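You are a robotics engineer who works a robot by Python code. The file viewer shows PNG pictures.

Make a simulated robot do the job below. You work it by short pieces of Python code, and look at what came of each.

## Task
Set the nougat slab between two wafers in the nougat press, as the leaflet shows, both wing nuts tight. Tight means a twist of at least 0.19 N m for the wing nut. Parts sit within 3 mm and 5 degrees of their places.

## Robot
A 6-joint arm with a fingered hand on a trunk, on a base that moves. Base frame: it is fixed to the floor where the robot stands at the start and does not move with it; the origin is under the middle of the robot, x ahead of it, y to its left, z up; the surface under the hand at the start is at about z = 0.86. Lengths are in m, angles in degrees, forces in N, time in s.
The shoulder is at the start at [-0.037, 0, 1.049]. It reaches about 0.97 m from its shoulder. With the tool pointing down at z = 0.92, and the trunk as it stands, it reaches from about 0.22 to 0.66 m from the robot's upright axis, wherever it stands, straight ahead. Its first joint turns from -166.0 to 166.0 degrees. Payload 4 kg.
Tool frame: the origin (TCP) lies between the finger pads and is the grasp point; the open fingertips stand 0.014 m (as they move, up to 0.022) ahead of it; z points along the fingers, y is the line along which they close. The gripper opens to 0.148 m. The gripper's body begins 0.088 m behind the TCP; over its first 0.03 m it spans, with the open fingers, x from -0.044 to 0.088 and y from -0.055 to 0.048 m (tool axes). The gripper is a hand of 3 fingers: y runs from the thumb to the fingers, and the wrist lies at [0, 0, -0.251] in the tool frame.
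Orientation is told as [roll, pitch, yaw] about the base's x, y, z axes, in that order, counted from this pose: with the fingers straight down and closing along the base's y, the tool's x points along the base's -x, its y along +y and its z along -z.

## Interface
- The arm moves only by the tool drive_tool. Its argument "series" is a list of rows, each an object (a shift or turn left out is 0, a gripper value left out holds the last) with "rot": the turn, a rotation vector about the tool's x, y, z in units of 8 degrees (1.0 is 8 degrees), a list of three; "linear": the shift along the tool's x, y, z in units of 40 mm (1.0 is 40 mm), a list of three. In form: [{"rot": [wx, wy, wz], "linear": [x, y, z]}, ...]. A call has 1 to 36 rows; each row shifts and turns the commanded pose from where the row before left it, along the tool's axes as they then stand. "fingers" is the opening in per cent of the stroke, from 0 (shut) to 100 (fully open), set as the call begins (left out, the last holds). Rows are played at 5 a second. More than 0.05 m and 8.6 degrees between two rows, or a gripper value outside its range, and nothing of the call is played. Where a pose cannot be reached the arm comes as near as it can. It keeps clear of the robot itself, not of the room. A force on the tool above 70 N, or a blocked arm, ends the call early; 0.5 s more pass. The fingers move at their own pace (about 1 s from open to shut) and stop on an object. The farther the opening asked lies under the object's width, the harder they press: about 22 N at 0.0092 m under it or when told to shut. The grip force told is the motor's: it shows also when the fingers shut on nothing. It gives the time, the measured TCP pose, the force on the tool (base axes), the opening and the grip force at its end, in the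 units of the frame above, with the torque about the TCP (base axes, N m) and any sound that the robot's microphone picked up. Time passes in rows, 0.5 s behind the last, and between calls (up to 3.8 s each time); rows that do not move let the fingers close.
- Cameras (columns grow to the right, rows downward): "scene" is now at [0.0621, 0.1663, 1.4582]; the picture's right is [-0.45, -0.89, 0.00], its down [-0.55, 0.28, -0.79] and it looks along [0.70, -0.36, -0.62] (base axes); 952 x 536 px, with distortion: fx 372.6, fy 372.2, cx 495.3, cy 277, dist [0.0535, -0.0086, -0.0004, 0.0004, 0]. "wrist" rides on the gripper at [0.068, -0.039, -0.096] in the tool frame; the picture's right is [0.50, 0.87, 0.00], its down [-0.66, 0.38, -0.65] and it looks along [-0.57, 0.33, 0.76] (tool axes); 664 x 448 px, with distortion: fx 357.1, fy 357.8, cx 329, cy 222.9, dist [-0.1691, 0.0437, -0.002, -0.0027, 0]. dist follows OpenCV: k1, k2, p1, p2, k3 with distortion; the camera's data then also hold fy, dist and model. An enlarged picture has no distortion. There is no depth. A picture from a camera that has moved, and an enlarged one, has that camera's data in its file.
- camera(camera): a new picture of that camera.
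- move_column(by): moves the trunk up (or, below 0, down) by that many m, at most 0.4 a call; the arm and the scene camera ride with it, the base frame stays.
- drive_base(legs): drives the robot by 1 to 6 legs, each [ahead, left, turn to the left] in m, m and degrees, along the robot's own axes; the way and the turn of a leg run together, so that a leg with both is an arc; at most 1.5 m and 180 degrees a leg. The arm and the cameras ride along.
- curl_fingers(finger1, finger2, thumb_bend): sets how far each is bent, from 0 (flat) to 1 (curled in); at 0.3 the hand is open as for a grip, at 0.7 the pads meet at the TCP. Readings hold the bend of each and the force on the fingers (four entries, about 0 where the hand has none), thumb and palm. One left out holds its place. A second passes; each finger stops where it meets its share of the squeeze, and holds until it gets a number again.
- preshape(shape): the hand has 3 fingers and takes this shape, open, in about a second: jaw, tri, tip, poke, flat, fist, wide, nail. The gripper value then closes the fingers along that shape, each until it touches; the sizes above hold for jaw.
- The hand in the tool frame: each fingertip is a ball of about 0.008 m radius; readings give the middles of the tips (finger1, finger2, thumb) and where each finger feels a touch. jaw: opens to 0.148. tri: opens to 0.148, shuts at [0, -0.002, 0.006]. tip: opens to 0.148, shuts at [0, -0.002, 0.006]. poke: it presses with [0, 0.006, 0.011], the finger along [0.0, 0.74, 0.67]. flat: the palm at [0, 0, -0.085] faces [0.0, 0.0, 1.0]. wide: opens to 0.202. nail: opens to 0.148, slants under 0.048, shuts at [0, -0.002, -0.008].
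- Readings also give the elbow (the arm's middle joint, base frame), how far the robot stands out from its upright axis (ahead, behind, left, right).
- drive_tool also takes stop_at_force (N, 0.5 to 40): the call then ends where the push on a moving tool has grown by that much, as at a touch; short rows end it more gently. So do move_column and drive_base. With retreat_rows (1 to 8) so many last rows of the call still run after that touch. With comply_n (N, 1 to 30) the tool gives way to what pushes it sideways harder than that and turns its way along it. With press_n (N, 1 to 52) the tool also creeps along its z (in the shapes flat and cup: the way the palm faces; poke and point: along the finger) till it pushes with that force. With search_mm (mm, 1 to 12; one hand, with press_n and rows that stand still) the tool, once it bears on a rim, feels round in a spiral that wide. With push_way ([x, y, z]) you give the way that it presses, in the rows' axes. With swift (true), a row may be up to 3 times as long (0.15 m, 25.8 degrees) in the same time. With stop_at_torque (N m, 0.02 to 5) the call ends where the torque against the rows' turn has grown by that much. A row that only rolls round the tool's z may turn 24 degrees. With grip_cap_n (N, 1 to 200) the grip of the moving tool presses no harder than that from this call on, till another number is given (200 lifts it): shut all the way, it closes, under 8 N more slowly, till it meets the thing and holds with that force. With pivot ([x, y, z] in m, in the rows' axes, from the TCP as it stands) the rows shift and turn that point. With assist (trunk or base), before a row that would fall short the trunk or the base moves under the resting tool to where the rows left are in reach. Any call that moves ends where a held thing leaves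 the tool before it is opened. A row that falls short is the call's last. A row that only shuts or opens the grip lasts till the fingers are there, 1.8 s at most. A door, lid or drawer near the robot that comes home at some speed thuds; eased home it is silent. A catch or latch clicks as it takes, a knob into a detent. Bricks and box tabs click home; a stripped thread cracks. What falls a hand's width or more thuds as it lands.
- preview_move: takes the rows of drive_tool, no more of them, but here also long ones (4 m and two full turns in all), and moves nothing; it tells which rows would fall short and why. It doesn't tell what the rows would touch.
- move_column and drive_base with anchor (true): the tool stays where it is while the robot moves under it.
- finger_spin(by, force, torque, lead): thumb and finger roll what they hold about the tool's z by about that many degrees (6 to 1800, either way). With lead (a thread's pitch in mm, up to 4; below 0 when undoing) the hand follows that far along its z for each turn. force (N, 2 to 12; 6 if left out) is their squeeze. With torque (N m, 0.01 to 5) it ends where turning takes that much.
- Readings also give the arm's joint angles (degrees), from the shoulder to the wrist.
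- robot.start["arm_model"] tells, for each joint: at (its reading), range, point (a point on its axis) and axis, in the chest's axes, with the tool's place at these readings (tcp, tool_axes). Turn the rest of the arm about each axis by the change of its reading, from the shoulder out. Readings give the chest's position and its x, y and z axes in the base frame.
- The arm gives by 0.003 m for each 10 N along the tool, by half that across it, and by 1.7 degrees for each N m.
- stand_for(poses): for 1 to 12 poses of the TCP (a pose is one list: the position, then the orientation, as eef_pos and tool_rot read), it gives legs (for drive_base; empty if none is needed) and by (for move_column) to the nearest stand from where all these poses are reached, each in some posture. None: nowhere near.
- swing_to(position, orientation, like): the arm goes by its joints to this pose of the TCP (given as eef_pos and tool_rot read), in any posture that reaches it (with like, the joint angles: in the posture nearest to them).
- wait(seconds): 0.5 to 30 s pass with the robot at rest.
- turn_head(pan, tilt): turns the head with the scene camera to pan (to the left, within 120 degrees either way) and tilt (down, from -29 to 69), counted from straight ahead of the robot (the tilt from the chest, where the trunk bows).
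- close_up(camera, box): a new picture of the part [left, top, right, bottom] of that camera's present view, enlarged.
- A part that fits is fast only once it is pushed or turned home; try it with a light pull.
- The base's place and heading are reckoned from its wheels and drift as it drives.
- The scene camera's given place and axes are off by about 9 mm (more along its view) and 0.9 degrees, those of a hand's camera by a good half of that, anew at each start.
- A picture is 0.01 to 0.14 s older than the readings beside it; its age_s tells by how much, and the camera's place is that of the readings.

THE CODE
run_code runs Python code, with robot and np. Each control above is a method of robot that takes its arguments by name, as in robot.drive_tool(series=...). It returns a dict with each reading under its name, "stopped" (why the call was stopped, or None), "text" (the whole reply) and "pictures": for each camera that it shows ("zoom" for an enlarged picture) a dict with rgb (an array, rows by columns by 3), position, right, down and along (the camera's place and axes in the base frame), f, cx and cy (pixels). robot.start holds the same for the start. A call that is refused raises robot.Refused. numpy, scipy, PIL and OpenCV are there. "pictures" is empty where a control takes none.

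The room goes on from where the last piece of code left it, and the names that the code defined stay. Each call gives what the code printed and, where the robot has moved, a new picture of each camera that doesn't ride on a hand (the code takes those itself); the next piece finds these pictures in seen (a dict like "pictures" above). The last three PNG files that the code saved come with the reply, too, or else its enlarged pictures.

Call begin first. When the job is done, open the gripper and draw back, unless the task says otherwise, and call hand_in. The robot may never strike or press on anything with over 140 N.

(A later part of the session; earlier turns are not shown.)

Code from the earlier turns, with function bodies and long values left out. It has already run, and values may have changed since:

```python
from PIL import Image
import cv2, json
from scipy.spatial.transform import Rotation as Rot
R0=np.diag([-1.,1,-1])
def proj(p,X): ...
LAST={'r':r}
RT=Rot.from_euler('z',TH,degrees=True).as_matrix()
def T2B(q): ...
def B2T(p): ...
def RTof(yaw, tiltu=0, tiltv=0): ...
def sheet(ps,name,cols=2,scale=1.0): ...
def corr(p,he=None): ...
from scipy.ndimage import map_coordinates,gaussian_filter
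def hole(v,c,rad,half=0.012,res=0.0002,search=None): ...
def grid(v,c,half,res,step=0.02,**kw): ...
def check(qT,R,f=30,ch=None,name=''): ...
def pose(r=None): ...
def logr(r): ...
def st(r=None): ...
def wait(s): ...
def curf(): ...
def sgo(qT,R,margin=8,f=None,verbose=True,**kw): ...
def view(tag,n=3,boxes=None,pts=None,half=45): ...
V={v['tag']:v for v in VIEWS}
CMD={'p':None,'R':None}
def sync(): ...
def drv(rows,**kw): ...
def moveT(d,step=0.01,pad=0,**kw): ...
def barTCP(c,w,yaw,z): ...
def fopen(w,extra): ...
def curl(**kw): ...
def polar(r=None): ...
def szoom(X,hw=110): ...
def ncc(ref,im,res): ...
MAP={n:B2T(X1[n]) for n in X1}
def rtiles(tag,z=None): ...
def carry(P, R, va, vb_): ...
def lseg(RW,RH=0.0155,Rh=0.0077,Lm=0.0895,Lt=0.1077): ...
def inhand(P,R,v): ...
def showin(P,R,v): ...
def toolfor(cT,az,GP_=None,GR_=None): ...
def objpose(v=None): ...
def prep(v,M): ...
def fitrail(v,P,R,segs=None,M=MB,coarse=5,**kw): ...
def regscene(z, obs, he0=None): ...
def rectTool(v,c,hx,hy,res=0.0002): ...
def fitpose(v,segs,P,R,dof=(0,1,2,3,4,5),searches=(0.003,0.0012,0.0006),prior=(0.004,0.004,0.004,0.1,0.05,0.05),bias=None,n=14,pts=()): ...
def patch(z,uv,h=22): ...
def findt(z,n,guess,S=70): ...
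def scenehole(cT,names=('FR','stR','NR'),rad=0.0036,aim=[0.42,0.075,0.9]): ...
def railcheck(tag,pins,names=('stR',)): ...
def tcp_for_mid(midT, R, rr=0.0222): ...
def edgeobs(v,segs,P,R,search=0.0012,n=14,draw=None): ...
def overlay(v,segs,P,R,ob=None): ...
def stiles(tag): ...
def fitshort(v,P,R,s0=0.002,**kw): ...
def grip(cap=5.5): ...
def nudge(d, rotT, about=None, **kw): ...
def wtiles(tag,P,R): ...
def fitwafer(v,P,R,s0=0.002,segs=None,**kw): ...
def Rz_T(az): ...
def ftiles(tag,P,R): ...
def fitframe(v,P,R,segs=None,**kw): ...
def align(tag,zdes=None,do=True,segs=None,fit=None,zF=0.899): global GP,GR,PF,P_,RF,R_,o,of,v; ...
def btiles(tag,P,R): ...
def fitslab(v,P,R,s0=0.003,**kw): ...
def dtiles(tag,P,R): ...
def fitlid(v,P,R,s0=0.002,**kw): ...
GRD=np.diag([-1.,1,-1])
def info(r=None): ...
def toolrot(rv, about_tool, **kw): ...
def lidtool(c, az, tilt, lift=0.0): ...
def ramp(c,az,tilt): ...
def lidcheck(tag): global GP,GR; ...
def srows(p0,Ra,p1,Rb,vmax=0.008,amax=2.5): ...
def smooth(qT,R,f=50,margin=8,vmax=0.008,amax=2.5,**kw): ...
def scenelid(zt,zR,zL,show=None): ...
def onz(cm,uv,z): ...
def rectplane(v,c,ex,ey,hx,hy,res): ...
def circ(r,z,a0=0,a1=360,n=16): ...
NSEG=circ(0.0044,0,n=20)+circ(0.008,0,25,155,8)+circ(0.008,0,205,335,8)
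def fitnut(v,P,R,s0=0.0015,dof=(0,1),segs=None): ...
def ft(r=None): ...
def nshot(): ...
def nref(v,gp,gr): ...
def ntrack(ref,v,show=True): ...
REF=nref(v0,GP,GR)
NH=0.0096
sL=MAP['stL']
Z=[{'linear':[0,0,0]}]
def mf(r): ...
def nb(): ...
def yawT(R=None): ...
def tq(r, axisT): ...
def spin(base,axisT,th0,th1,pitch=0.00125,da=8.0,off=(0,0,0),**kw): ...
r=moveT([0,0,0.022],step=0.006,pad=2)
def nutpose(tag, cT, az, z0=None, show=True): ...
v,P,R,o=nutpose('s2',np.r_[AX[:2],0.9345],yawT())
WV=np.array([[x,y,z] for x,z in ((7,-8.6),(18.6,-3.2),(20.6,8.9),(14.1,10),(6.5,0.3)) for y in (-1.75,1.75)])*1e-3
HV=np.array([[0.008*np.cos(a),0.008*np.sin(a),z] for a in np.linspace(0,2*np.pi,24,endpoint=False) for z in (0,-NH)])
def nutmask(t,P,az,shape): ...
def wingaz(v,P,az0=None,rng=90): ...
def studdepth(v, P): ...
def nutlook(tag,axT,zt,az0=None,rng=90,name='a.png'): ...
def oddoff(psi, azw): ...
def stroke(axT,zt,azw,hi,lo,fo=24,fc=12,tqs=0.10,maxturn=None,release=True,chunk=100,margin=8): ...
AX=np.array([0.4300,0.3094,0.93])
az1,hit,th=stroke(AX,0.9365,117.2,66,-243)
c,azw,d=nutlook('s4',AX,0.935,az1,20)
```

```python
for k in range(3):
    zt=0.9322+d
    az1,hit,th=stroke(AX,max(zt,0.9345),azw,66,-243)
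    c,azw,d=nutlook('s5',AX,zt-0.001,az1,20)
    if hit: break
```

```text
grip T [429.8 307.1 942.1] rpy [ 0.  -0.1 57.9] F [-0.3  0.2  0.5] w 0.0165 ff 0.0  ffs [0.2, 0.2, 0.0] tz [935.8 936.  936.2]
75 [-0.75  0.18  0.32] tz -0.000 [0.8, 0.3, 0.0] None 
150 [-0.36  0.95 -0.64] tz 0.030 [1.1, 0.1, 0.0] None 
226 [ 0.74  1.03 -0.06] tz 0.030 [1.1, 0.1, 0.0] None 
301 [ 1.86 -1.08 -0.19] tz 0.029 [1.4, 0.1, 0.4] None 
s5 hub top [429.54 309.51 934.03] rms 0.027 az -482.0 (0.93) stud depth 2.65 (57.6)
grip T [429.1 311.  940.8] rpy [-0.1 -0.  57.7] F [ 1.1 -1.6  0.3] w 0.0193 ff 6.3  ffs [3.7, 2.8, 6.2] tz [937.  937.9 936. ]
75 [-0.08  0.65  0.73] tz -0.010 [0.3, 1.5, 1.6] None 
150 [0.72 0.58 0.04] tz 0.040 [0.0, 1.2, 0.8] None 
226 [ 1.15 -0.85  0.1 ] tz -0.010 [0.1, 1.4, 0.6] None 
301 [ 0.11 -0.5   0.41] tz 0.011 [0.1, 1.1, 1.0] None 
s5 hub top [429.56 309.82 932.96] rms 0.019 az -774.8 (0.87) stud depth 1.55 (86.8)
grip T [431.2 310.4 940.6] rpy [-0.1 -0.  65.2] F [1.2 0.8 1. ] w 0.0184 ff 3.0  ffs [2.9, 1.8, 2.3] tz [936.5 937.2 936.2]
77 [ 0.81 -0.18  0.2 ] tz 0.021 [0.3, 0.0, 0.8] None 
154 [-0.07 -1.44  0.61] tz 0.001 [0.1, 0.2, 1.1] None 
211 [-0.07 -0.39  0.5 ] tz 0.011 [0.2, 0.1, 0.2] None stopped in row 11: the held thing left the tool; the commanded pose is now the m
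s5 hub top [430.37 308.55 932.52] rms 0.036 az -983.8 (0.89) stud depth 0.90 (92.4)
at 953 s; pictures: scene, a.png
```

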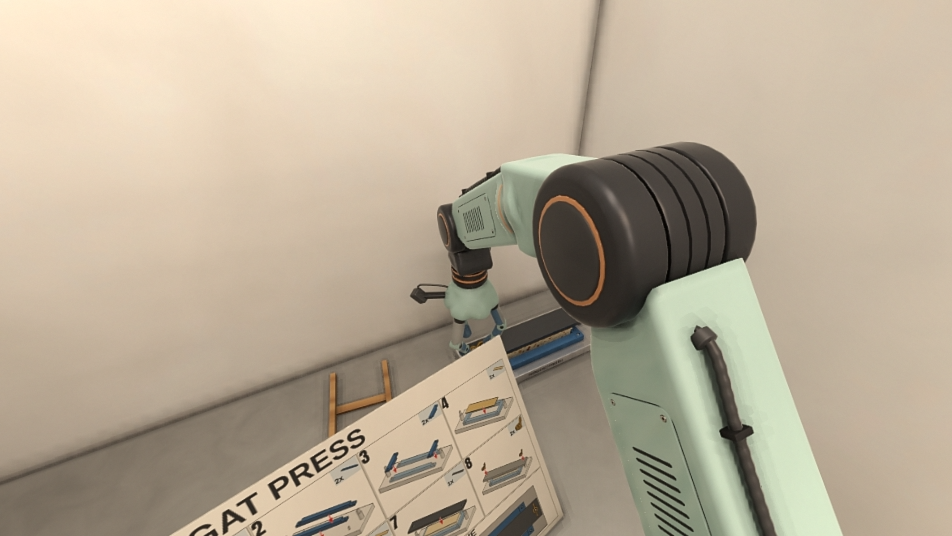

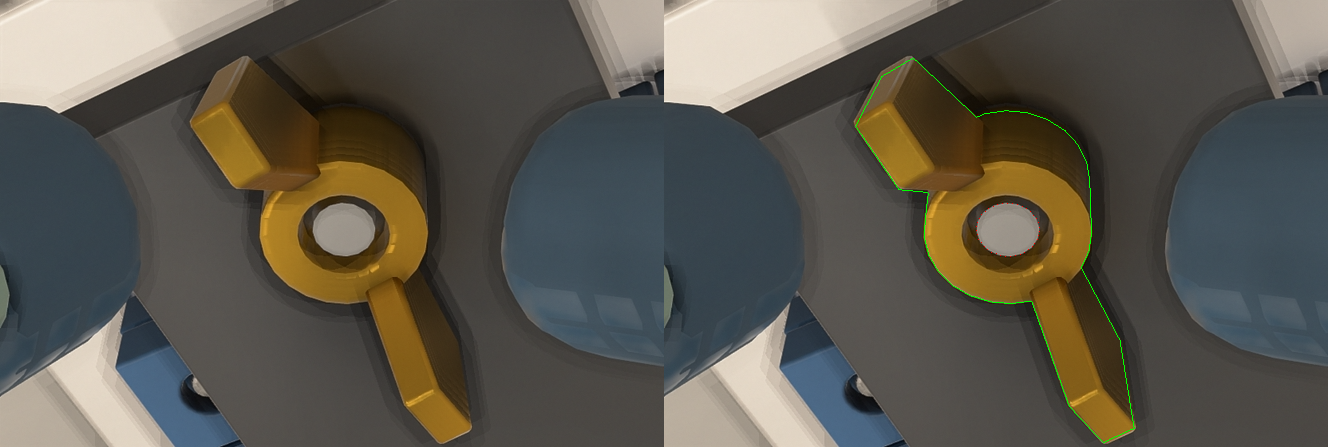

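```python
azL,dL=azw,d
v=V['y5']; RN=RT@Rot.from_euler('z',22,degrees=True).as_matrix()
P,R,o=fitnut(v,T2B([0.0775,0.1845,0.8696]),RN,s0=0.002); N1=B2T(P); print(N1,np.std(o['res']))
for ps in (22,-38,-98,-158,-218):
    check(N1+[0,0,0.005],RTof(ps),30,name=str(ps))
print(robot.start['arm_model'] if False else [ (j['range']) for j in robot.start['arm_model']['joints']] if 'joints' in robot.start['arm_model'] else robot.start['arm_model'])
print(LAST['r']['robot x, y, heading'],LAST['r']['stands out'],LAST['r']['chest position'])
for ps in (22,-158):
    Rq=RTof(ps); e=Rot.from_matrix(Rq@R0).as_euler('xyz',degrees=True)
    print(robot.stand_for(poses=[list(map(float,np.r_[T2B(N1+[0,0,0.005]),e])),list(map(float,np.r_[T2B(N1+[0,0,0.05]),e]))])['text'])
```

```text
[0.0766 0.1843 0.8696] 0.05686718232984965
22 [0.077 0.184 0.875] q [  37    4  147   13   26 -161] err 14.9 {'back': (448, 'fore'), 'right': (110, 'cam'), 'leaf': (75, 'f2')}
-38 [0.077 0.184 0.875] q [  37    4  147   13   26 -101] err 14.9 {'back': (448, 'f2'), 'right': (141, 'fore'), 'leaf': (98, 'f1')}
-98 [0.077 0.184 0.875] q [ 37   4 147  13  26 -41] err 14.9 {'back': (448, 'fore'), 'right': (139, 'f2'), 'leaf': (75, 'f1')}
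-158 [0.077 0.184 0.875] q [ 37   4 147  13  26  19] err 14.9 {'back': (438, 'cam'), 'right': (141, 'fore'), 'leaf': (58, 'cam')}
-218 [0.077 0.184 0.875] q [ 37   4 147  13  26  79] err 14.8 {'back': (406, 'cam'), 'right': (139, 'f1'), 'leaf': (75, 'th')}
{'at': [30.88, 8.31, 0.0, 83.88, 5.37, 78.98, -121.5], 'range': [[-164.0, 164.0], [-84.0, 118.0], [0.0, 0.0], [2.0, 147.0], [-164.0, 164.0], [-115.0, 115.0], [-172.0, 172.0]], 'point': [[0.03, 0.0, -0.1675], [0.03, 0.0, 0.0], [0.0439, -0.0083, 0.1111], [0.1087, -0.0471, 0.365], [0.2048, -0.1045, 0.3988], [0.4064, -0.225, 0.3898], [0.4189, -0.2251, 0.3209]], 'axis': [[0.0, 0.0, -1.0], [0.5132, 0.8583, 0.0], [0.0, 0.0, 0.0], [0.5132, 0.8583, 0.0], [0.8576, -0.5128, -0.0381], [0.514, 0.8527, 0.0934], [0.1791, -0.0001, -0.9838]], 'slides': [False, False, False, False, False, False, False], 'tcp': [0.4513, -0.2251, 0.1432], 'tool_axes': [[-0.9838, -0.0001, -0.1791], [-0.0001, 1.0, -0.0001], [0.1791, -0.0001, -0.9838]]}
[0.2982, -0.1907, 9.9] [0.586, 0.301, 0.363, 0.26] [0.236, -0.203, 1.0802]
legs: [[-0.075, 0.0, 0.0]]
by: 0.0
legs: [[-0.075, 0.0, 0.0]]
by: 0.0
at 953 s; pictures: scene
```

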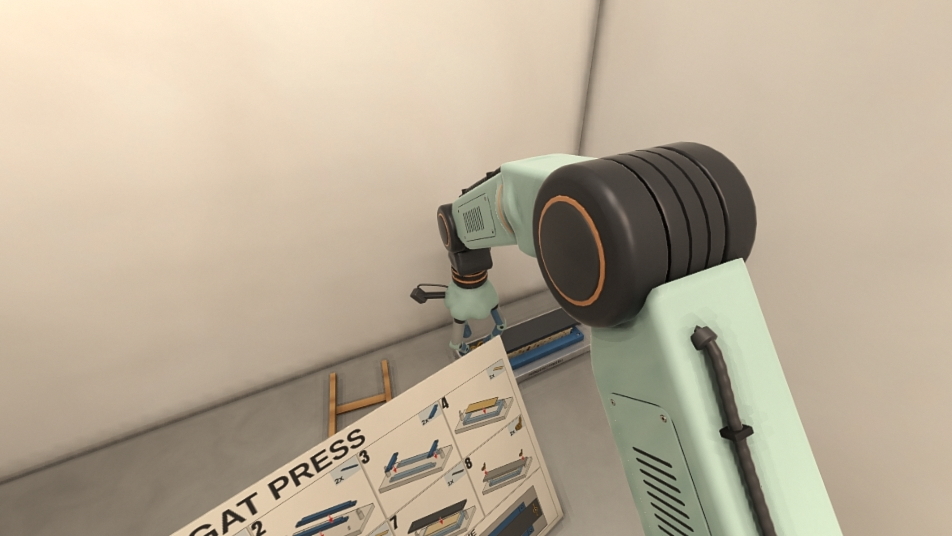

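```python
print(yawT.cur,yawT())
sgo([0.42,0.28,0.99],RTof(yawT.cur),step=0.02)
sgo([0.30,0.17,0.99],RTof(-150),step=0.025)
sgo([0.19,0.16,0.96],RTof(-158),f=32,step=0.025); yawT.cur=-158
r=logr(robot.drive_base(legs=[[-0.065,0,0]])); sync(); print(pose(),r['robot x, y, heading'],r['stopped'])
check(N1+[0,0,0.005],RTof(-158),30)
sgo(N1+[0.01,0,0.06],RTof(-158),step=0.015); wait(0.5)
v,P,R,o=nutpose('m1',N1,22); print(B2T(P)*1000,np.std(o['res']))
P,R,o=fitnut(v,T2B(N1),RN,s0=0.003); az,s=wingaz(v,P,22,30); print(B2T(P)*1000,az,s,np.std(o['res']))
sheet([v,overlay(v,NSEG,P,R)[0]],'a.png',2)
```

```text
-145.28551566732972 -145.30485098627415
T [420.8 280.4 989.9] rpy [  -0.1    0.  -145.3] F [-0.2 -0.6  0.1] w 0.0358 ff 0.1  ('back', (102, 'f1'))
T [300.2 170.1 990.1] rpy [  -0.1   -0.1 -150. ] F [-0.1  0.2  0.2] w 0.0358 ff 0.1  ('leaf', (86, 'cam'))
T [191.8 160.7 958.7] rpy [  -0.2   -0.  -158.2] F [0.  0.1 0. ] w 0.0470 ff 0.1  ('leaf', (70, 'cam'))
T [123.9 161.9 960.3] rpy [   0.1   -0.  -158.1] F [ 1.2 -0.5  0.1] w 0.0470 ff 0.0  [0.2312, -0.201, 9.8] None
 [0.077 0.184 0.875] q [ 30   7 142  12  24  28] err 0.0 {'back': (438, 'cam'), 'right': (147, 'f2'), 'leaf': (58, 'cam')}
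T [ 86.  184.7 928.6] rpy [  -0.    -0.1 -158.1] F [-0.4  0.9  0.4] w 0.0470 ff 0.0  ('leaf', (75, 'cam'))
[ 75.9176 185.0105 869.9425] 0.016261469746666826
[ 75.775  184.8791 869.6   ] 29.0 0.9370838750344719 0.017915239512907747
at 960 s; pictures: scene, a.png
```

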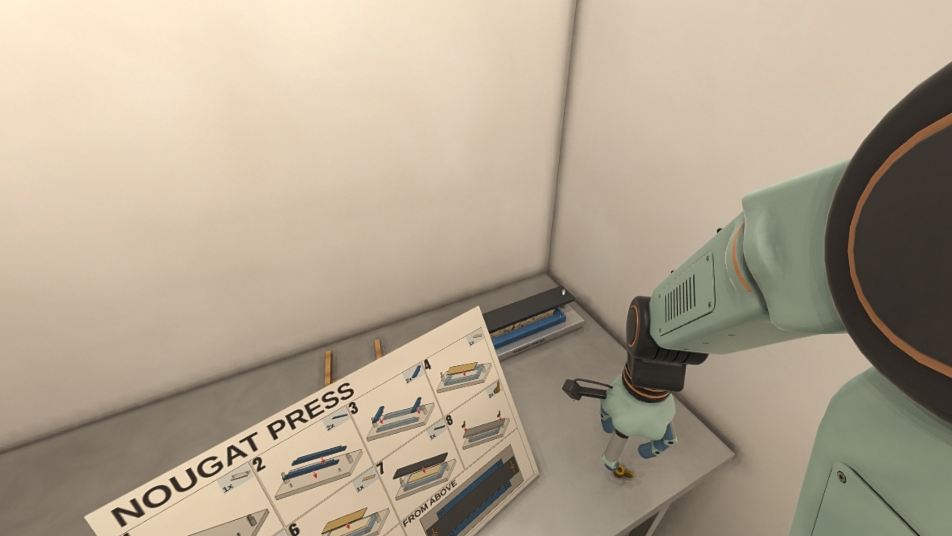

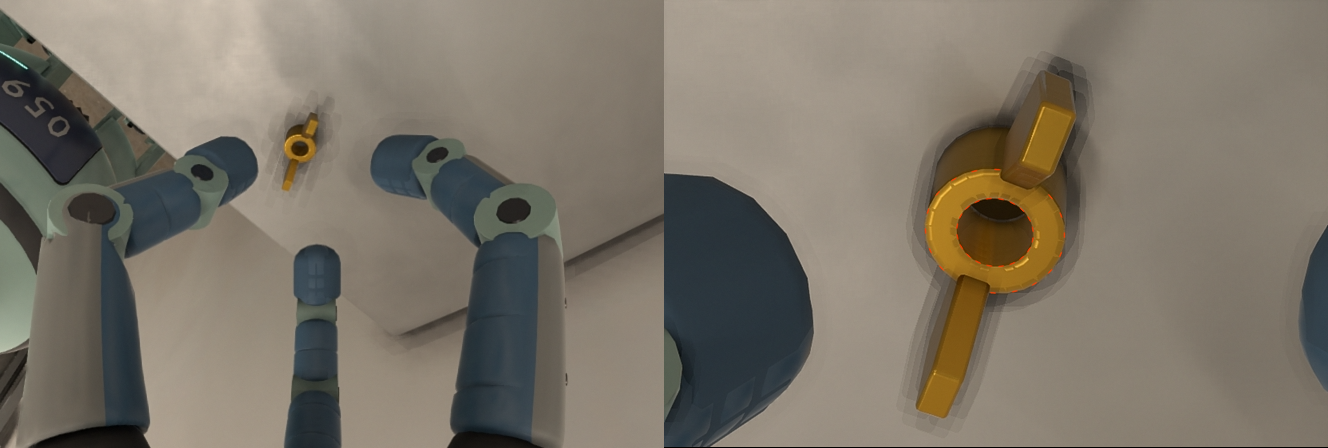

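```python
N1=B2T(P); azN1=29.0; RN=RT@Rot.from_euler('z',azN1+180,degrees=True).as_matrix()
GP=np.array([0,-0.0012,0.0053]); GR=GRD
q,Rq=toolfor(N1,azN1+180); print(q,yawT(Rq))
sgo(q+[0,0,0.024],Rq,f=23,step=0.01)
v=view('m2',pts=[N1],half=50); P,R,o=fitnut(v,T2B(N1),RN); print(B2T(P),showin(P,R,v),wingaz(v,P,29,10)); N1=B2T(P)
q,Rq=toolfor(N1,azN1+180)
sgo(q+[0,0,0.003],Rq,step=0.005,stop_at_force=2.5)
r=moveT([0,0,-0.005],step=0.001,stop_at_force=1.8,pad=2); print(info(),ft())
r=moveT([0,0,-0.0005],step=0.001,pad=2); print(info(),ft())
v=view('m3',pts=[N1],half=50); P,R,o=fitnut(v,T2B(N1),RN); print(B2T(P),showin(P,R,v),np.std(o['res']))
sheet([v,overlay(v,NSEG,P,R)[0]],'a.png',2)
```

```text
[0.0764 0.1838 0.8749] -151.00000000000003
T [ 75.5 182.7 898.3] rpy [   0.    -0.1 -150.9] F [ 0.1 -0.3 -0.4] w 0.0332 ff 0.1  ('leaf', (70, 'cam'))
[0.0758 0.1843 0.8696] in tool [ 1.06 -1.26 28.71] rot [-0.02  0.12 -0.09] (np.float64(28.5), np.float64(0.9597984588026082))
T [ 75.4 183.8 876.9] rpy [  -0.1   -0.1 -150.9] F [-0.9 -0.5  0. ] w 0.0332 ff 0.1  ('leaf', (61, 'cam'))
STOPPED stopped in row 4: the force on the tool changed by as much as was aske
T [ 76.4 183.2 876.1] rpy [   0.    -0.1 -150.9] F [ 0.2  0.1 -0.1] w 0.0331 ff 0.1 stopped in row 4: the force on the tool changed by as much as was asked; the commanded pose now lies on the row's line, as far along as the tool got ffs [0.4, 0.1, 0.1] tz [869.8 870.  870.1] tips [[21.8, 12.3, 6.3], [-21.7, 11.8, 6.1], [0.3, -25.4, 6.0]] touch [[19.9, 13.6, 14.9], None, None]
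T [ 76.4 183.2 876.1] rpy [   0.    -0.1 -150.9] F [-0.4  0.1  0.7] w 0.0334 ff 0.1  ffs [0.2, 0.0, 0.0] tz [869.8 870.  870.1] tips [[21.5, 12.6, 6.3], [-21.7, 11.8, 6.1], [0.3, -25.4, 6.0]] touch []
[0.0757 0.1845 0.8696] in tool [ 0.08 -1.51  6.5 ] rot [-0.03  0.08 -0.08] 0.025957146604703364
at 965 s; pictures: scene, a.png
```

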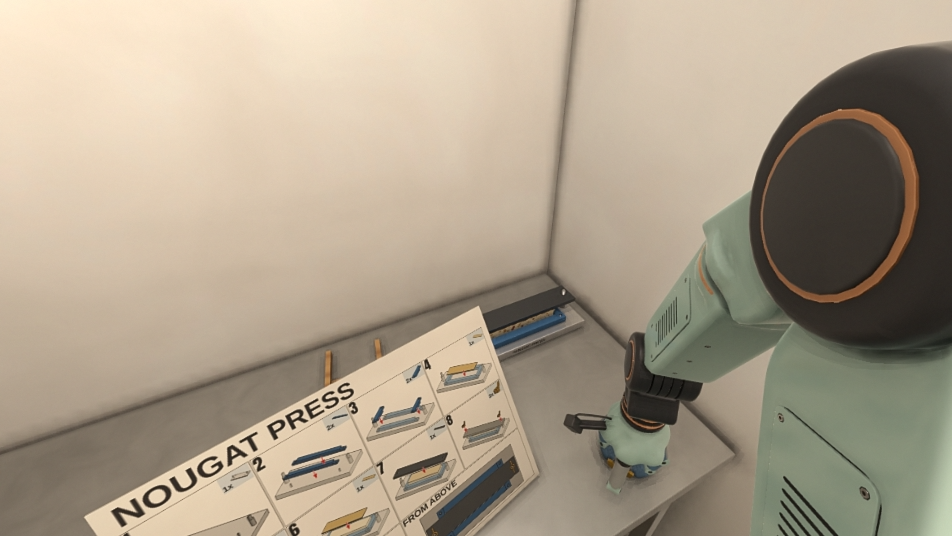

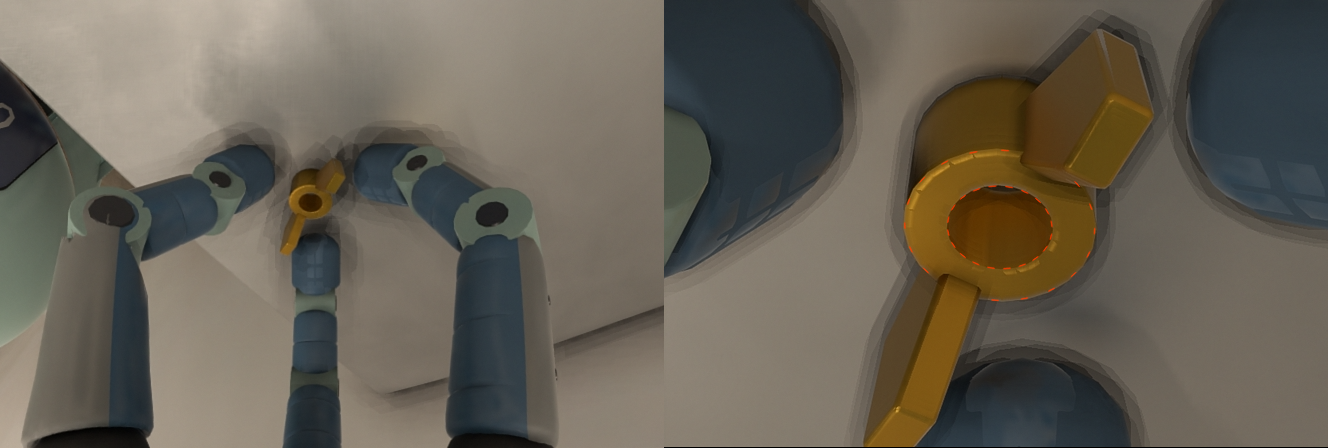

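```python
r=moveT([0,0,-0.0007],step=0.001,pad=2); print(info(),ft())
for f in (19.5,17,14.5,12,9.7):
    r=drv(Z*2,fingers=f,grip_cap_n=8); print(f,info(),'\n   ',ft())
v0=nshot(); P,R,o=fitnut(v0,T2B(N1),RN,segs=NSEG[:20]); GP,GR=inhand(P,R,v0); print(GP*1000,wingaz(v0,P,29,10)); REF=nref(v0,GP,GR)
r=moveT([0,0,0.006],step=0.002,pad=2); print(info(),'\n   ',ft())
v1=nshot(); ntrack(REF,v1)
a=CMD['R'].T@RT@np.array([0,0.005,0])/0.04
r=drv([{'linear':list(s*a)} for s in (1,-1,-1,1,1,-1,-1,1)]+Z*2); print(info(),r.get('sound')); v2=nshot(); ntrack(REF,v2)
sheet([v0['tiles'][0],v2['tiles'][0]],'a.png',2)
```

```text
T [ 76.3 182.9 875.6] rpy [   0.1   -0.1 -150.9] F [-0.1 -0.1  3.1] w 0.0340 ff 0.1  ffs [0.6, 1.2, 0.2] tz [869.6 869.6 869.6] tips [[22.1, 13.5, 6.0], [-21.7, 11.8, 6.1], [0.3, -25.4, 6.0]] touch [[23.0, 10.3, 15.5], [-19.9, 12.7, 15.0], None]
19.5 T [ 76.2 183.3 875. ] rpy [  -0.1   -0.1 -151. ] F [-0.7  1.   0.7] w 0.0255 ff 8.2 stopped in row 1: the held thing left the tool; the commanded pose is now the measured one ffs [2.2, 1.8, 3.1] tz [872.  872.4 871.7] 
    tips [[12.6, 6.7, 3.0], [-10.4, 6.6, 2.6], [-0.1, -16.8, 3.3]] touch [[8.2, 2.2, 3.0], [-6.8, 2.0, 3.0], [1.8, -9.6, 4.7]]
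17 T [ 76.2 183.3 875. ] rpy [  -0.1   -0.1 -150.9] F [-0.4  0.5  0.5] w 0.0260 ff 0.2  ffs [0.8, 0.7, 1.1] tz [873.4 872.4 871.6] 
    tips [[12.6, 8.0, 1.6], [-10.4, 6.6, 2.6], [0.3, -16.6, 3.4]] touch [[8.7, 1.5, 2.2], [-7.4, 2.4, 2.3], [0.2, -10.4, 3.6]]
14.5 T [ 76.2 183.3 875.6] rpy [  -0.1   -0.1 -150.9] F [-0.3 -0.2  3.2] w 0.0208 ff 0.0 stopped in row 2: the held thing left the tool; the commanded pose is now the measured one ffs [0.7, 0.0, 1.5] tz [869.6 868.9 869.5] 
    tips [[15.5, 8.4, 5.9], [-16.3, 9.3, 6.7], [0.1, -18.7, 6.1]] touch [[14.7, 8.0, 14.9], None, [0.5, -20.0, 14.6]]
12 T [ 76.5 183.  875. ] rpy [   0.    -0.1 -150.9] F [0.1 0.4 0.2] w 0.0194 ff 4.9  ffs [3.3, 2.2, 3.9] tz [870.8 870.6 869.9] 
    tips [[12.2, 7.1, 4.2], [-11.8, 7.3, 4.4], [0.2, -15.5, 5.1]] touch [[9.4, 3.1, 3.8], [-8.6, 2.8, 4.1], [-0.3, -9.4, 5.3]]
9.7 T [ 76.2 183.2 875. ] rpy [  -0.1   -0.1 -150.9] F [ 0.3 -0.2  0.2] w 0.0174 ff 7.4  ffs [5.7, 4.1, 7.3] tz [871.  870.6 869.9] 
    tips [[10.8, 6.9, 3.9], [-11.8, 7.3, 4.4], [0.2, -15.5, 5.1]] touch [[7.7, 2.7, 5.3], [-8.1, 2.9, 3.5], [0.4, -10.4, 5.6]]
[-0.7832 -0.8934  5.3769] (np.float64(28.0), np.float64(0.9410138092491432))
T [ 76.7 182.9 881. ] rpy [   0.    -0.1 -151. ] F [-0.3  0.2 -0.6] w 0.0176 ff 6.3  ffs [4.2, 2.8, 5.5] tz [876.9 876.6 876. ] 
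    tips [[12.0, 6.4, 4.1], [-11.8, 7.3, 4.4], [-0.5, -16.2, 5.0]] touch [[9.3, 1.4, 5.0], [-8.8, 2.4, 4.2], [-0.1, -9.8, 4.7]]
px [[-3.2, -1.7], [-2.4, -4.1], [-5.2, -1.3]] [0.94, 1.0, 1.0] nut in tool [-1.63 -0.9   6.65] rot [-0.3  0.3  0. ]
T [ 76.4 182.9 881.5] rpy [   0.    -0.1 -150.9] F [ 0.8  0.5 -1.2] w 0.0176 ff 7.3  ffs [5.6, 3.7, 7.4] tz [877.4 877.6 876.1] None
px [[-3.7, -0.3], [-1.7, -1.9], [-5.9, 0.4]] [0.95, 1.0, 1.0] nut in tool [-1.62 -0.94  6.36] rot [ 0.1  0.4 -0.3]
at 975 s; pictures: scene, a.png
```

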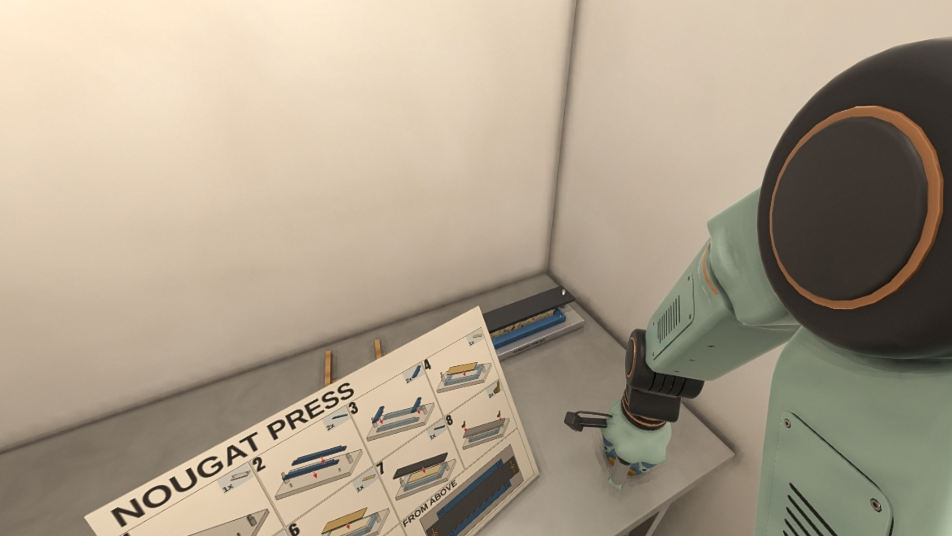

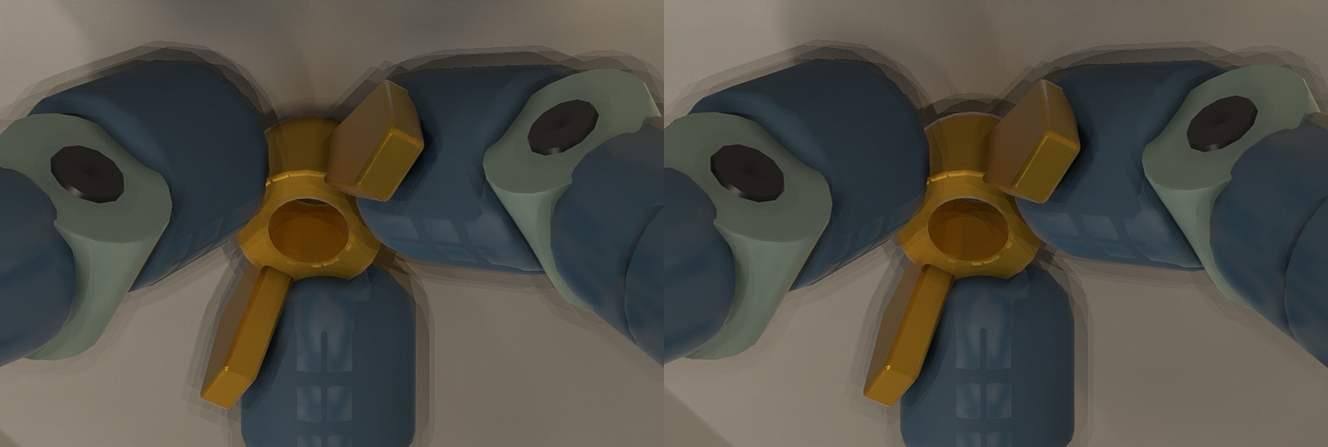

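```python
smooth(np.array([0.19,0.16,0.885]),RTof(-151),f=12); ntrack(REF,nshot())
r=logr(robot.drive_base(legs=[[0.065,0,0]],anchor=True)); sync(); print(info(),r['robot x, y, heading'],r['stopped'],r.get('sound'))
v1=nshot(); ntrack(REF,v1); sheet([v1,v1['tiles'][0]],'a.png',2)
sR=MAP['stR']
for ps in (0,-10,-20,-30,-90,-150,-210,-220,-230,-240):
    check(sR+[0,0,0.008],RTof(ps),12,name=str(ps))
```

```text
T [188.6 160.2 883.5] rpy [  -0.    -0.2 -150.9] F [-0.2  0.2 -0.8] w 0.0180 ff 7.5  ffs [5.9, 4.1, 8.2] tz [879.3 879.6 878.1] ('leaf', (46, 'cam')) None
px [[-2.6, 1.9], [-1.7, 0.0], [-4.1, 2.6]] [0.89, 0.99, 0.99] nut in tool [-1.69 -0.76  6.15] rot [-0.2  0.2 -0. ]
T [190.1 160.3 884.3] rpy [  -0.1   -0.1 -150.9] F [ 0.1 -0.5 -0.6] w 0.0180 ff 8.1  ffs [5.8, 4.1, 8.2] tz [880.2 880.5 879. ] [0.2958, -0.1928, 10.0] None None
px [[-2.7, 2.2], [-1.4, -0.2], [-4.1, 2.7]] [0.86, 0.99, 0.99] nut in tool [-2.03 -0.61  6.58] rot [-0.   0.   0.1]
0 [0.433 0.045 0.94 ] q [  28   38   69    5   65 -120] err 0.0 {'back': (108, 'f2'), 'right': (-4, 'cam'), 'leaf': (170, 'elbow')}
-10 [0.433 0.045 0.94 ] q [  28   38   69    5   65 -110] err 0.0 {'back': (104, 'f2'), 'right': (6, 'th'), 'leaf': (170, 'elbow')}
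-20 [0.433 0.045 0.94 ] q [  28   38   69    5   65 -100] err 0.0 {'back': (102, 'f2'), 'right': (8, 'th'), 'leaf': (170, 'elbow')}
-30 [0.433 0.045 0.94 ] q [ 28  38  69   5  65 -90] err 0.0 {'back': (101, 'f2'), 'right': (12, 'th'), 'leaf': (170, 'elbow')}
-90 [0.433 0.045 0.94 ] q [ 28  38  69   5  65 -30] err 0.0 {'back': (109, 'wrist'), 'right': (12, 'f2'), 'leaf': (170, 'elbow')}
-150 [0.433 0.045 0.94 ] q [28 38 69  5 65 30] err 0.0 {'back': (92, 'cam'), 'right': (12, 'f2'), 'leaf': (170, 'elbow')}
-210 [0.433 0.045 0.94 ] q [28 38 69  5 65 90] err 0.0 {'back': (49, 'cam'), 'right': (12, 'f1'), 'leaf': (170, 'elbow')}
-220 [0.433 0.045 0.94 ] q [ 28  38  69   5  65 100] err 0.0 {'back': (50, 'cam'), 'right': (8, 'f1'), 'leaf': (170, 'elbow')}
-230 [0.433 0.045 0.94 ] q [ 28  38  69   5  65 110] err 0.0 {'back': (54, 'cam'), 'right': (6, 'f1'), 'leaf': (170, 'elbow')}
-240 [0.433 0.045 0.94 ] q [ 28  38  69   5  65 120] err 0.0 {'back': (61, 'cam'), 'right': (-4, 'cam'), 'leaf': (170, 'elbow')}
at 982 s; pictures: scene, a.png
```

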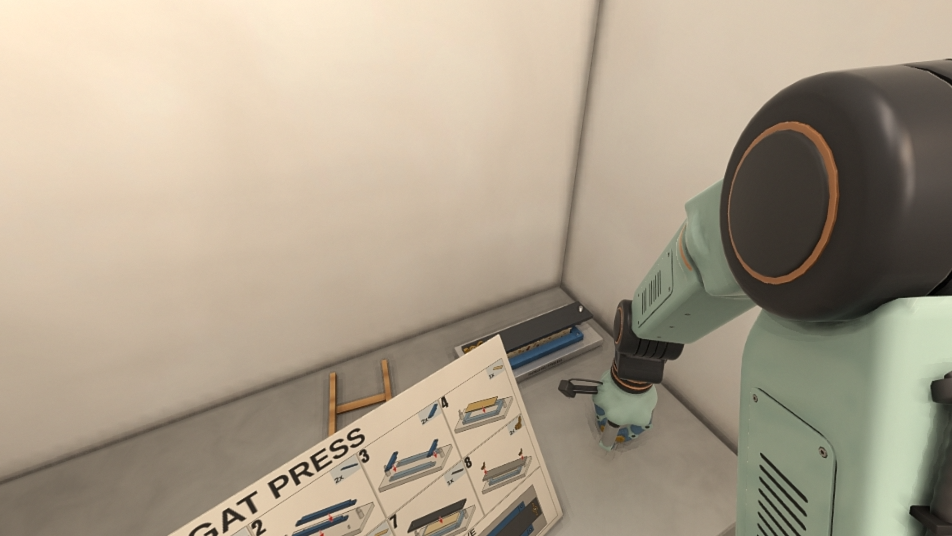

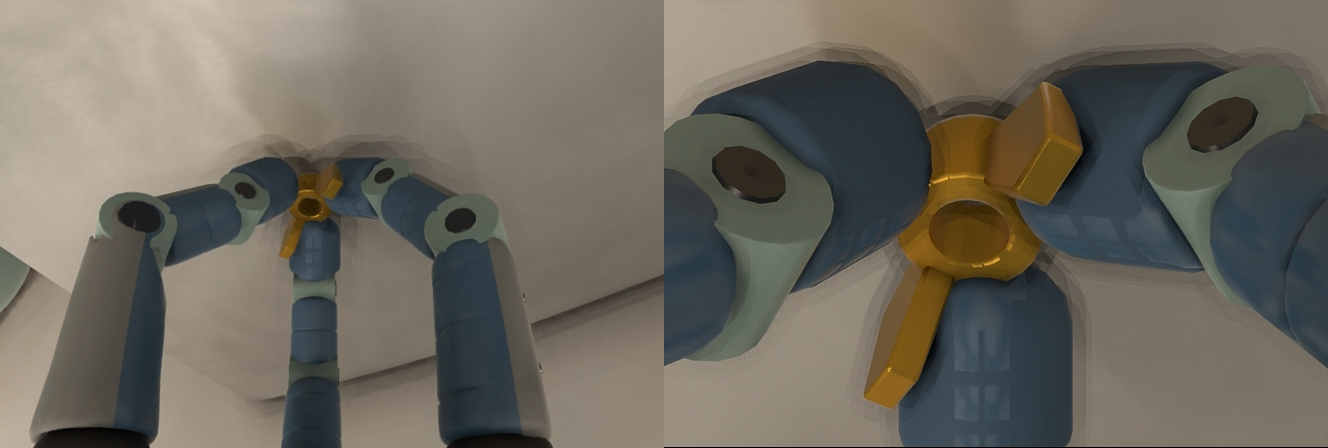

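```python
GP=np.array([-0.0005,-0.0013,0.0050]); GR=GRD
im=grid(V['a1'],[0.46,0.0,0.86],(0.12,0.05),0.0003,step=0.01); 
smooth(np.array([0.28,0.14,0.968]),RTof(-100),f=12,vmax=0.009,amax=4)
smooth(np.array([0.40,0.09,0.968]),RTof(-30),f=12,vmax=0.009,amax=4); yawT.cur=-30
q,Rq=toolfor(sR+[0,0.004,NH+0.02],-30); print(q,yawT(Rq))
smooth(q,Rq,f=12,vmax=0.005,margin=6); wait(0.5)
v1=nshot(); gp,gr=ntrack(REF,v1)
v=view('r1',pts=[sR],half=35)
X,rr,sc_,im2=hole(v,sR,0.003,half=0.008,res=0.00005); print(X*1000,rr,sR*1000)
sheet([v,v['tiles'][0],im2],'a.png',3); Image.fromarray(im).save('b.png'); sheet([szoom(T2B(sR+[0,0,0.06]),70)],'c.png',1)
```

```text
T [280.  138.7 968. ] rpy [  -0.1    0.2 -100.2] F [-0.2  0.2  0.8] w 0.0181 ff 7.8  ffs [5.7, 4.2, 8.0] tz [964.8 964.1 962.6] ('leaf', (59, 'cam')) None
T [400.8  88.7 968.6] rpy [  0.2  -0.1 -30.2] F [ 0.4 -0.7 -0.2] w 0.0181 ff 7.9  ffs [5.7, 4.2, 8.1] tz [965.4 964.7 963.1] ('right', (57, 'th')) None
[0.4329 0.0506 0.9669] -29.999999999999996
T [432.7  49.9 966.3] rpy [  0.2  -0.1 -30.2] F [ 1.2 -0.6 -0.7] w 0.0181 ff 8.5  ffs [5.5, 4.3, 7.9] tz [963.1 962.4 960.8] ('right', (17, 'th')) None
px [[-2.1, 2.6], [0.0, 0.4], [-5.0, 4.6]] [0.8, 0.98, 0.99] nut in tool [-1.81 -0.64  6.25] rot [ 0.   0.7 -0.5]
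[432.8708  46.3384 932.3445] 0.0029662406375731798 [432.6615  45.1917 932.3445]
at 996 s; pictures: scene, a.png, b.png, c.png
```

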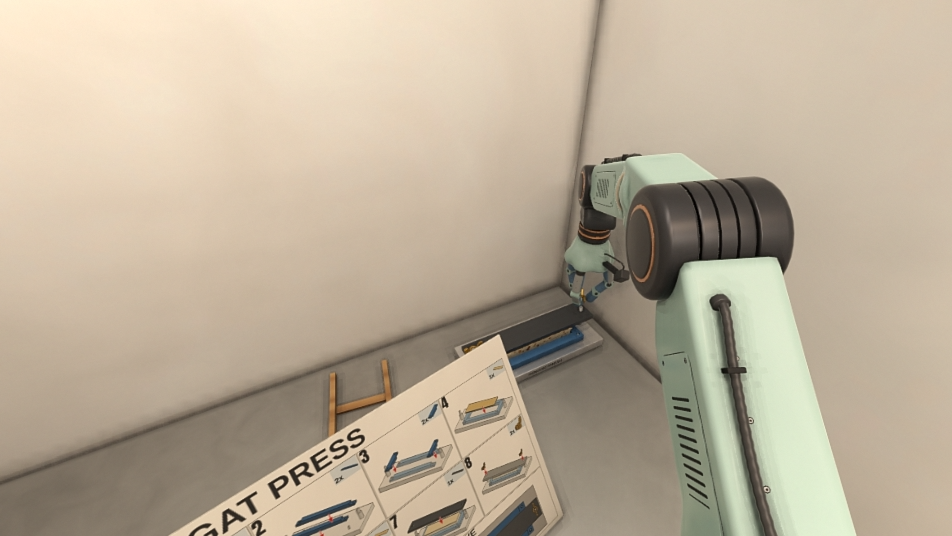

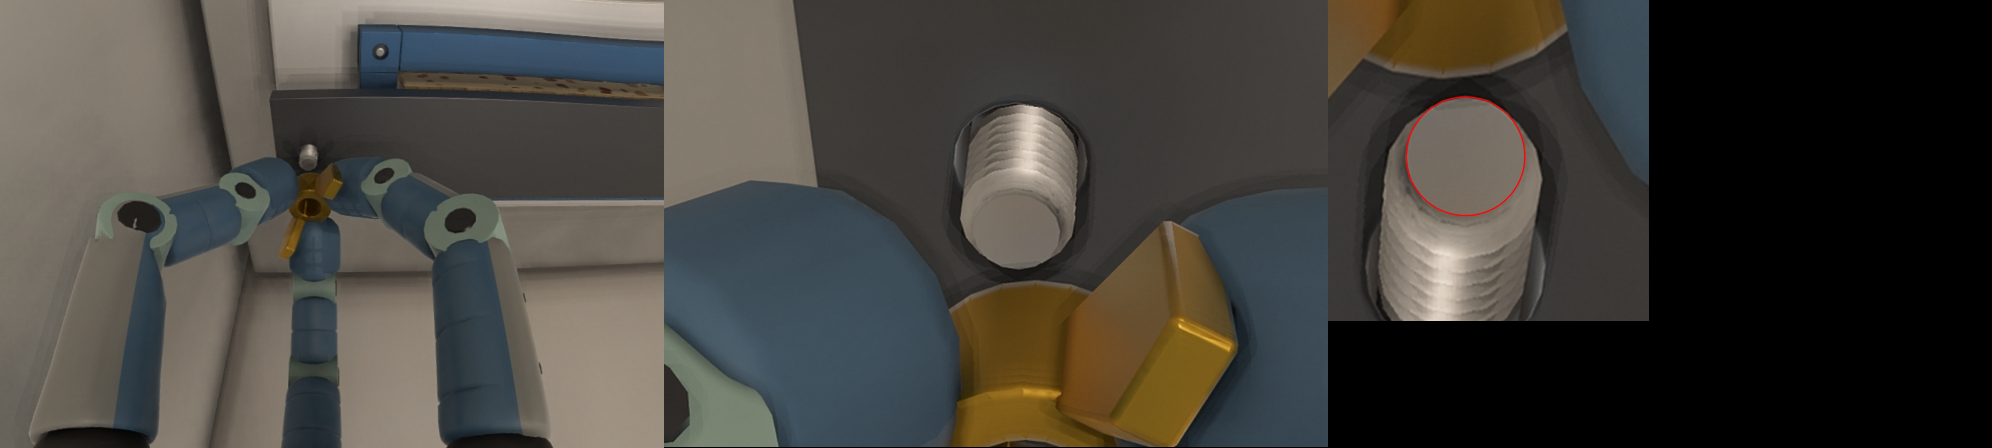

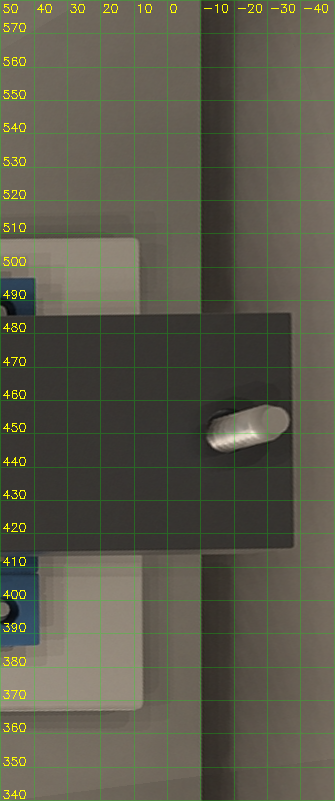

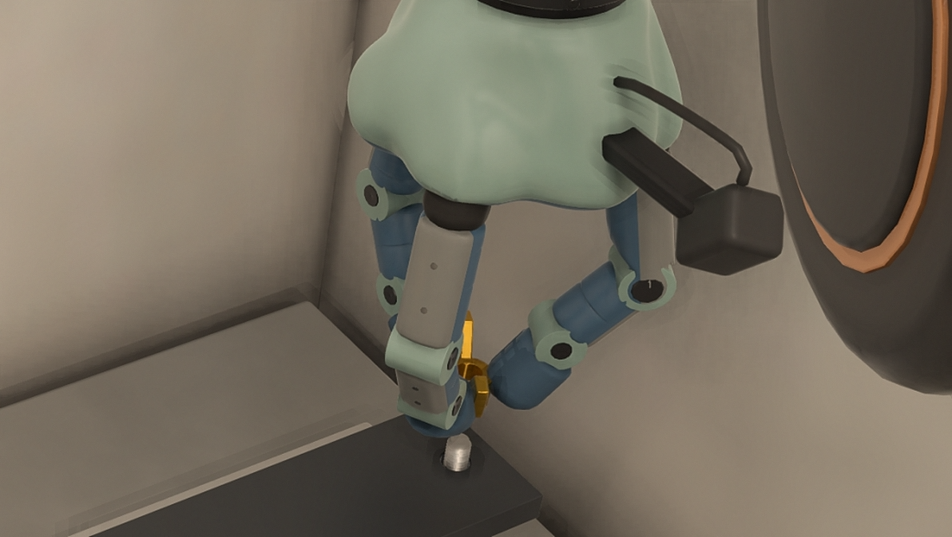

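```python
sRm=np.array([0.4328,0.0461,0.9323])
q,Rq=toolfor(sRm+[0,0,NH+0.004],-25); sgo(q,Rq,step=0.004,margin=5); sgo(q,Rq,step=0.004,margin=5); yawT.cur=-25; print(nb())
sheet([szoom(T2B(sR+[0,0,0.005]),25)],'a.png',1)
r=moveT([0,0,-0.003],step=0.001,stop_at_force=2.0,pad=3); print(mf(r),nb())
for i in range(10):
    F=mf(LAST['r']); dxy=np.clip(F[:2]*0.0002,-0.0004,0.0004)*(np.abs(F[:2])>0.5)
    r=moveT([dxy[0],dxy[1],-0.001],step=0.0015,pad=4); print(mf(r),nb(),r.get('sound'),[r['finger forces'][i] for i in (0,1,4)],r['stopped']); ntrack(REF,nshot())
    if mf(r)[2]>1.3 or r['stopped']: break
v1=nshot(); sheet([v1['tiles'][0],cv2.resize(szoom(T2B(sR+[0,0,0.005]),25)['rgb'],(796,448))],'b.png',2)
```

```text
T [432.8  46.7 949.8] rpy [ -0.1  -0.1 -25.3] F [-0.4  0.3  0.2] w 0.0181 ff 8.8  ('right', (13, 'th'))
T [432.7  47.  950.9] rpy [ -0.1  -0.1 -24.8] F [-0.8  0.3  0.5] w 0.0181 ff 8.1  ('right', (12, 'th'))
[432.6  45.5 936.3]
[-0.06 -0.05 -0.42] [434.4  45.4 932.9]
[ 0.06  0.04 -0.4 ] [433.7  45.8 932.3] None [5.6, 4.4, 8.2] None
px [[-1.2, 1.7], [-0.3, 0.6], [-5.0, 4.7]] [0.83, 0.99, 0.99] nut in tool [-1.02 -0.92  5.33] rot [-0.4  1.4 -0.6]
[-0.2  -0.06 -0.11] [433.2  45.8 930.6] None [5.5, 4.3, 8.0] None
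px [[-1.2, 1.7], [-0.3, 0.6], [-5.0, 4.6]] [0.83, 0.99, 0.99] nut in tool [-1.02 -0.92  5.33] rot [-0.4  1.4 -0.6]
[ 0.1   0.12 -0.11] [433.4  45.6 929.5] None [5.6, 4.3, 8.1] None
px [[-1.3, 1.7], [-0.3, 0.7], [-5.0, 4.6]] [0.82, 0.99, 0.99] nut in tool [-1.05 -0.91  5.36] rot [-0.4  1.3 -0.6]
[-0.07 -0.09 -0.21] [433.4  45.6 929.5] None [5.6, 4.3, 8.0] None
px [[-1.3, 1.7], [-0.3, 0.6], [-5.0, 4.6]] [0.82, 0.99, 0.99] nut in tool [-1.05 -0.91  5.36] rot [-0.4  1.3 -0.6]
[-0.26  1.34 -0.27] [433.8  45.9 929. ] None [6.5, 4.5, 7.5] None
px [[-0.0, 2.8], [1.8, 0.2], [-0.9, 4.7]] [0.79, 0.98, 0.99] nut in tool [-1.93 -0.32  6.56] rot [ 0.4  0.4 -0. ]
[-0.23  1.21 -0.27] [433.4  46.  927.8] None [6.0, 4.7, 7.7] None
px [[0.2, 3.4], [4.1, 2.0], [2.8, 1.7]] [0.73, 0.98, 0.99] nut in tool [-2.28 -0.12  6.96] rot [ 1.6 -1.3  0.2]
[-0.22  0.78  1.43] [432.9  45.5 927.3] None [6.0, 4.8, 8.4] None
px [[-1.0, 5.4], [3.2, 4.3], [2.0, 4.1]] [0.73, 0.99, 0.99] nut in tool [-2.45 -0.18  6.75] rot [ 1.9 -1.3  0.3]
at 1008 s; pictures: scene, a.png, b.png
```

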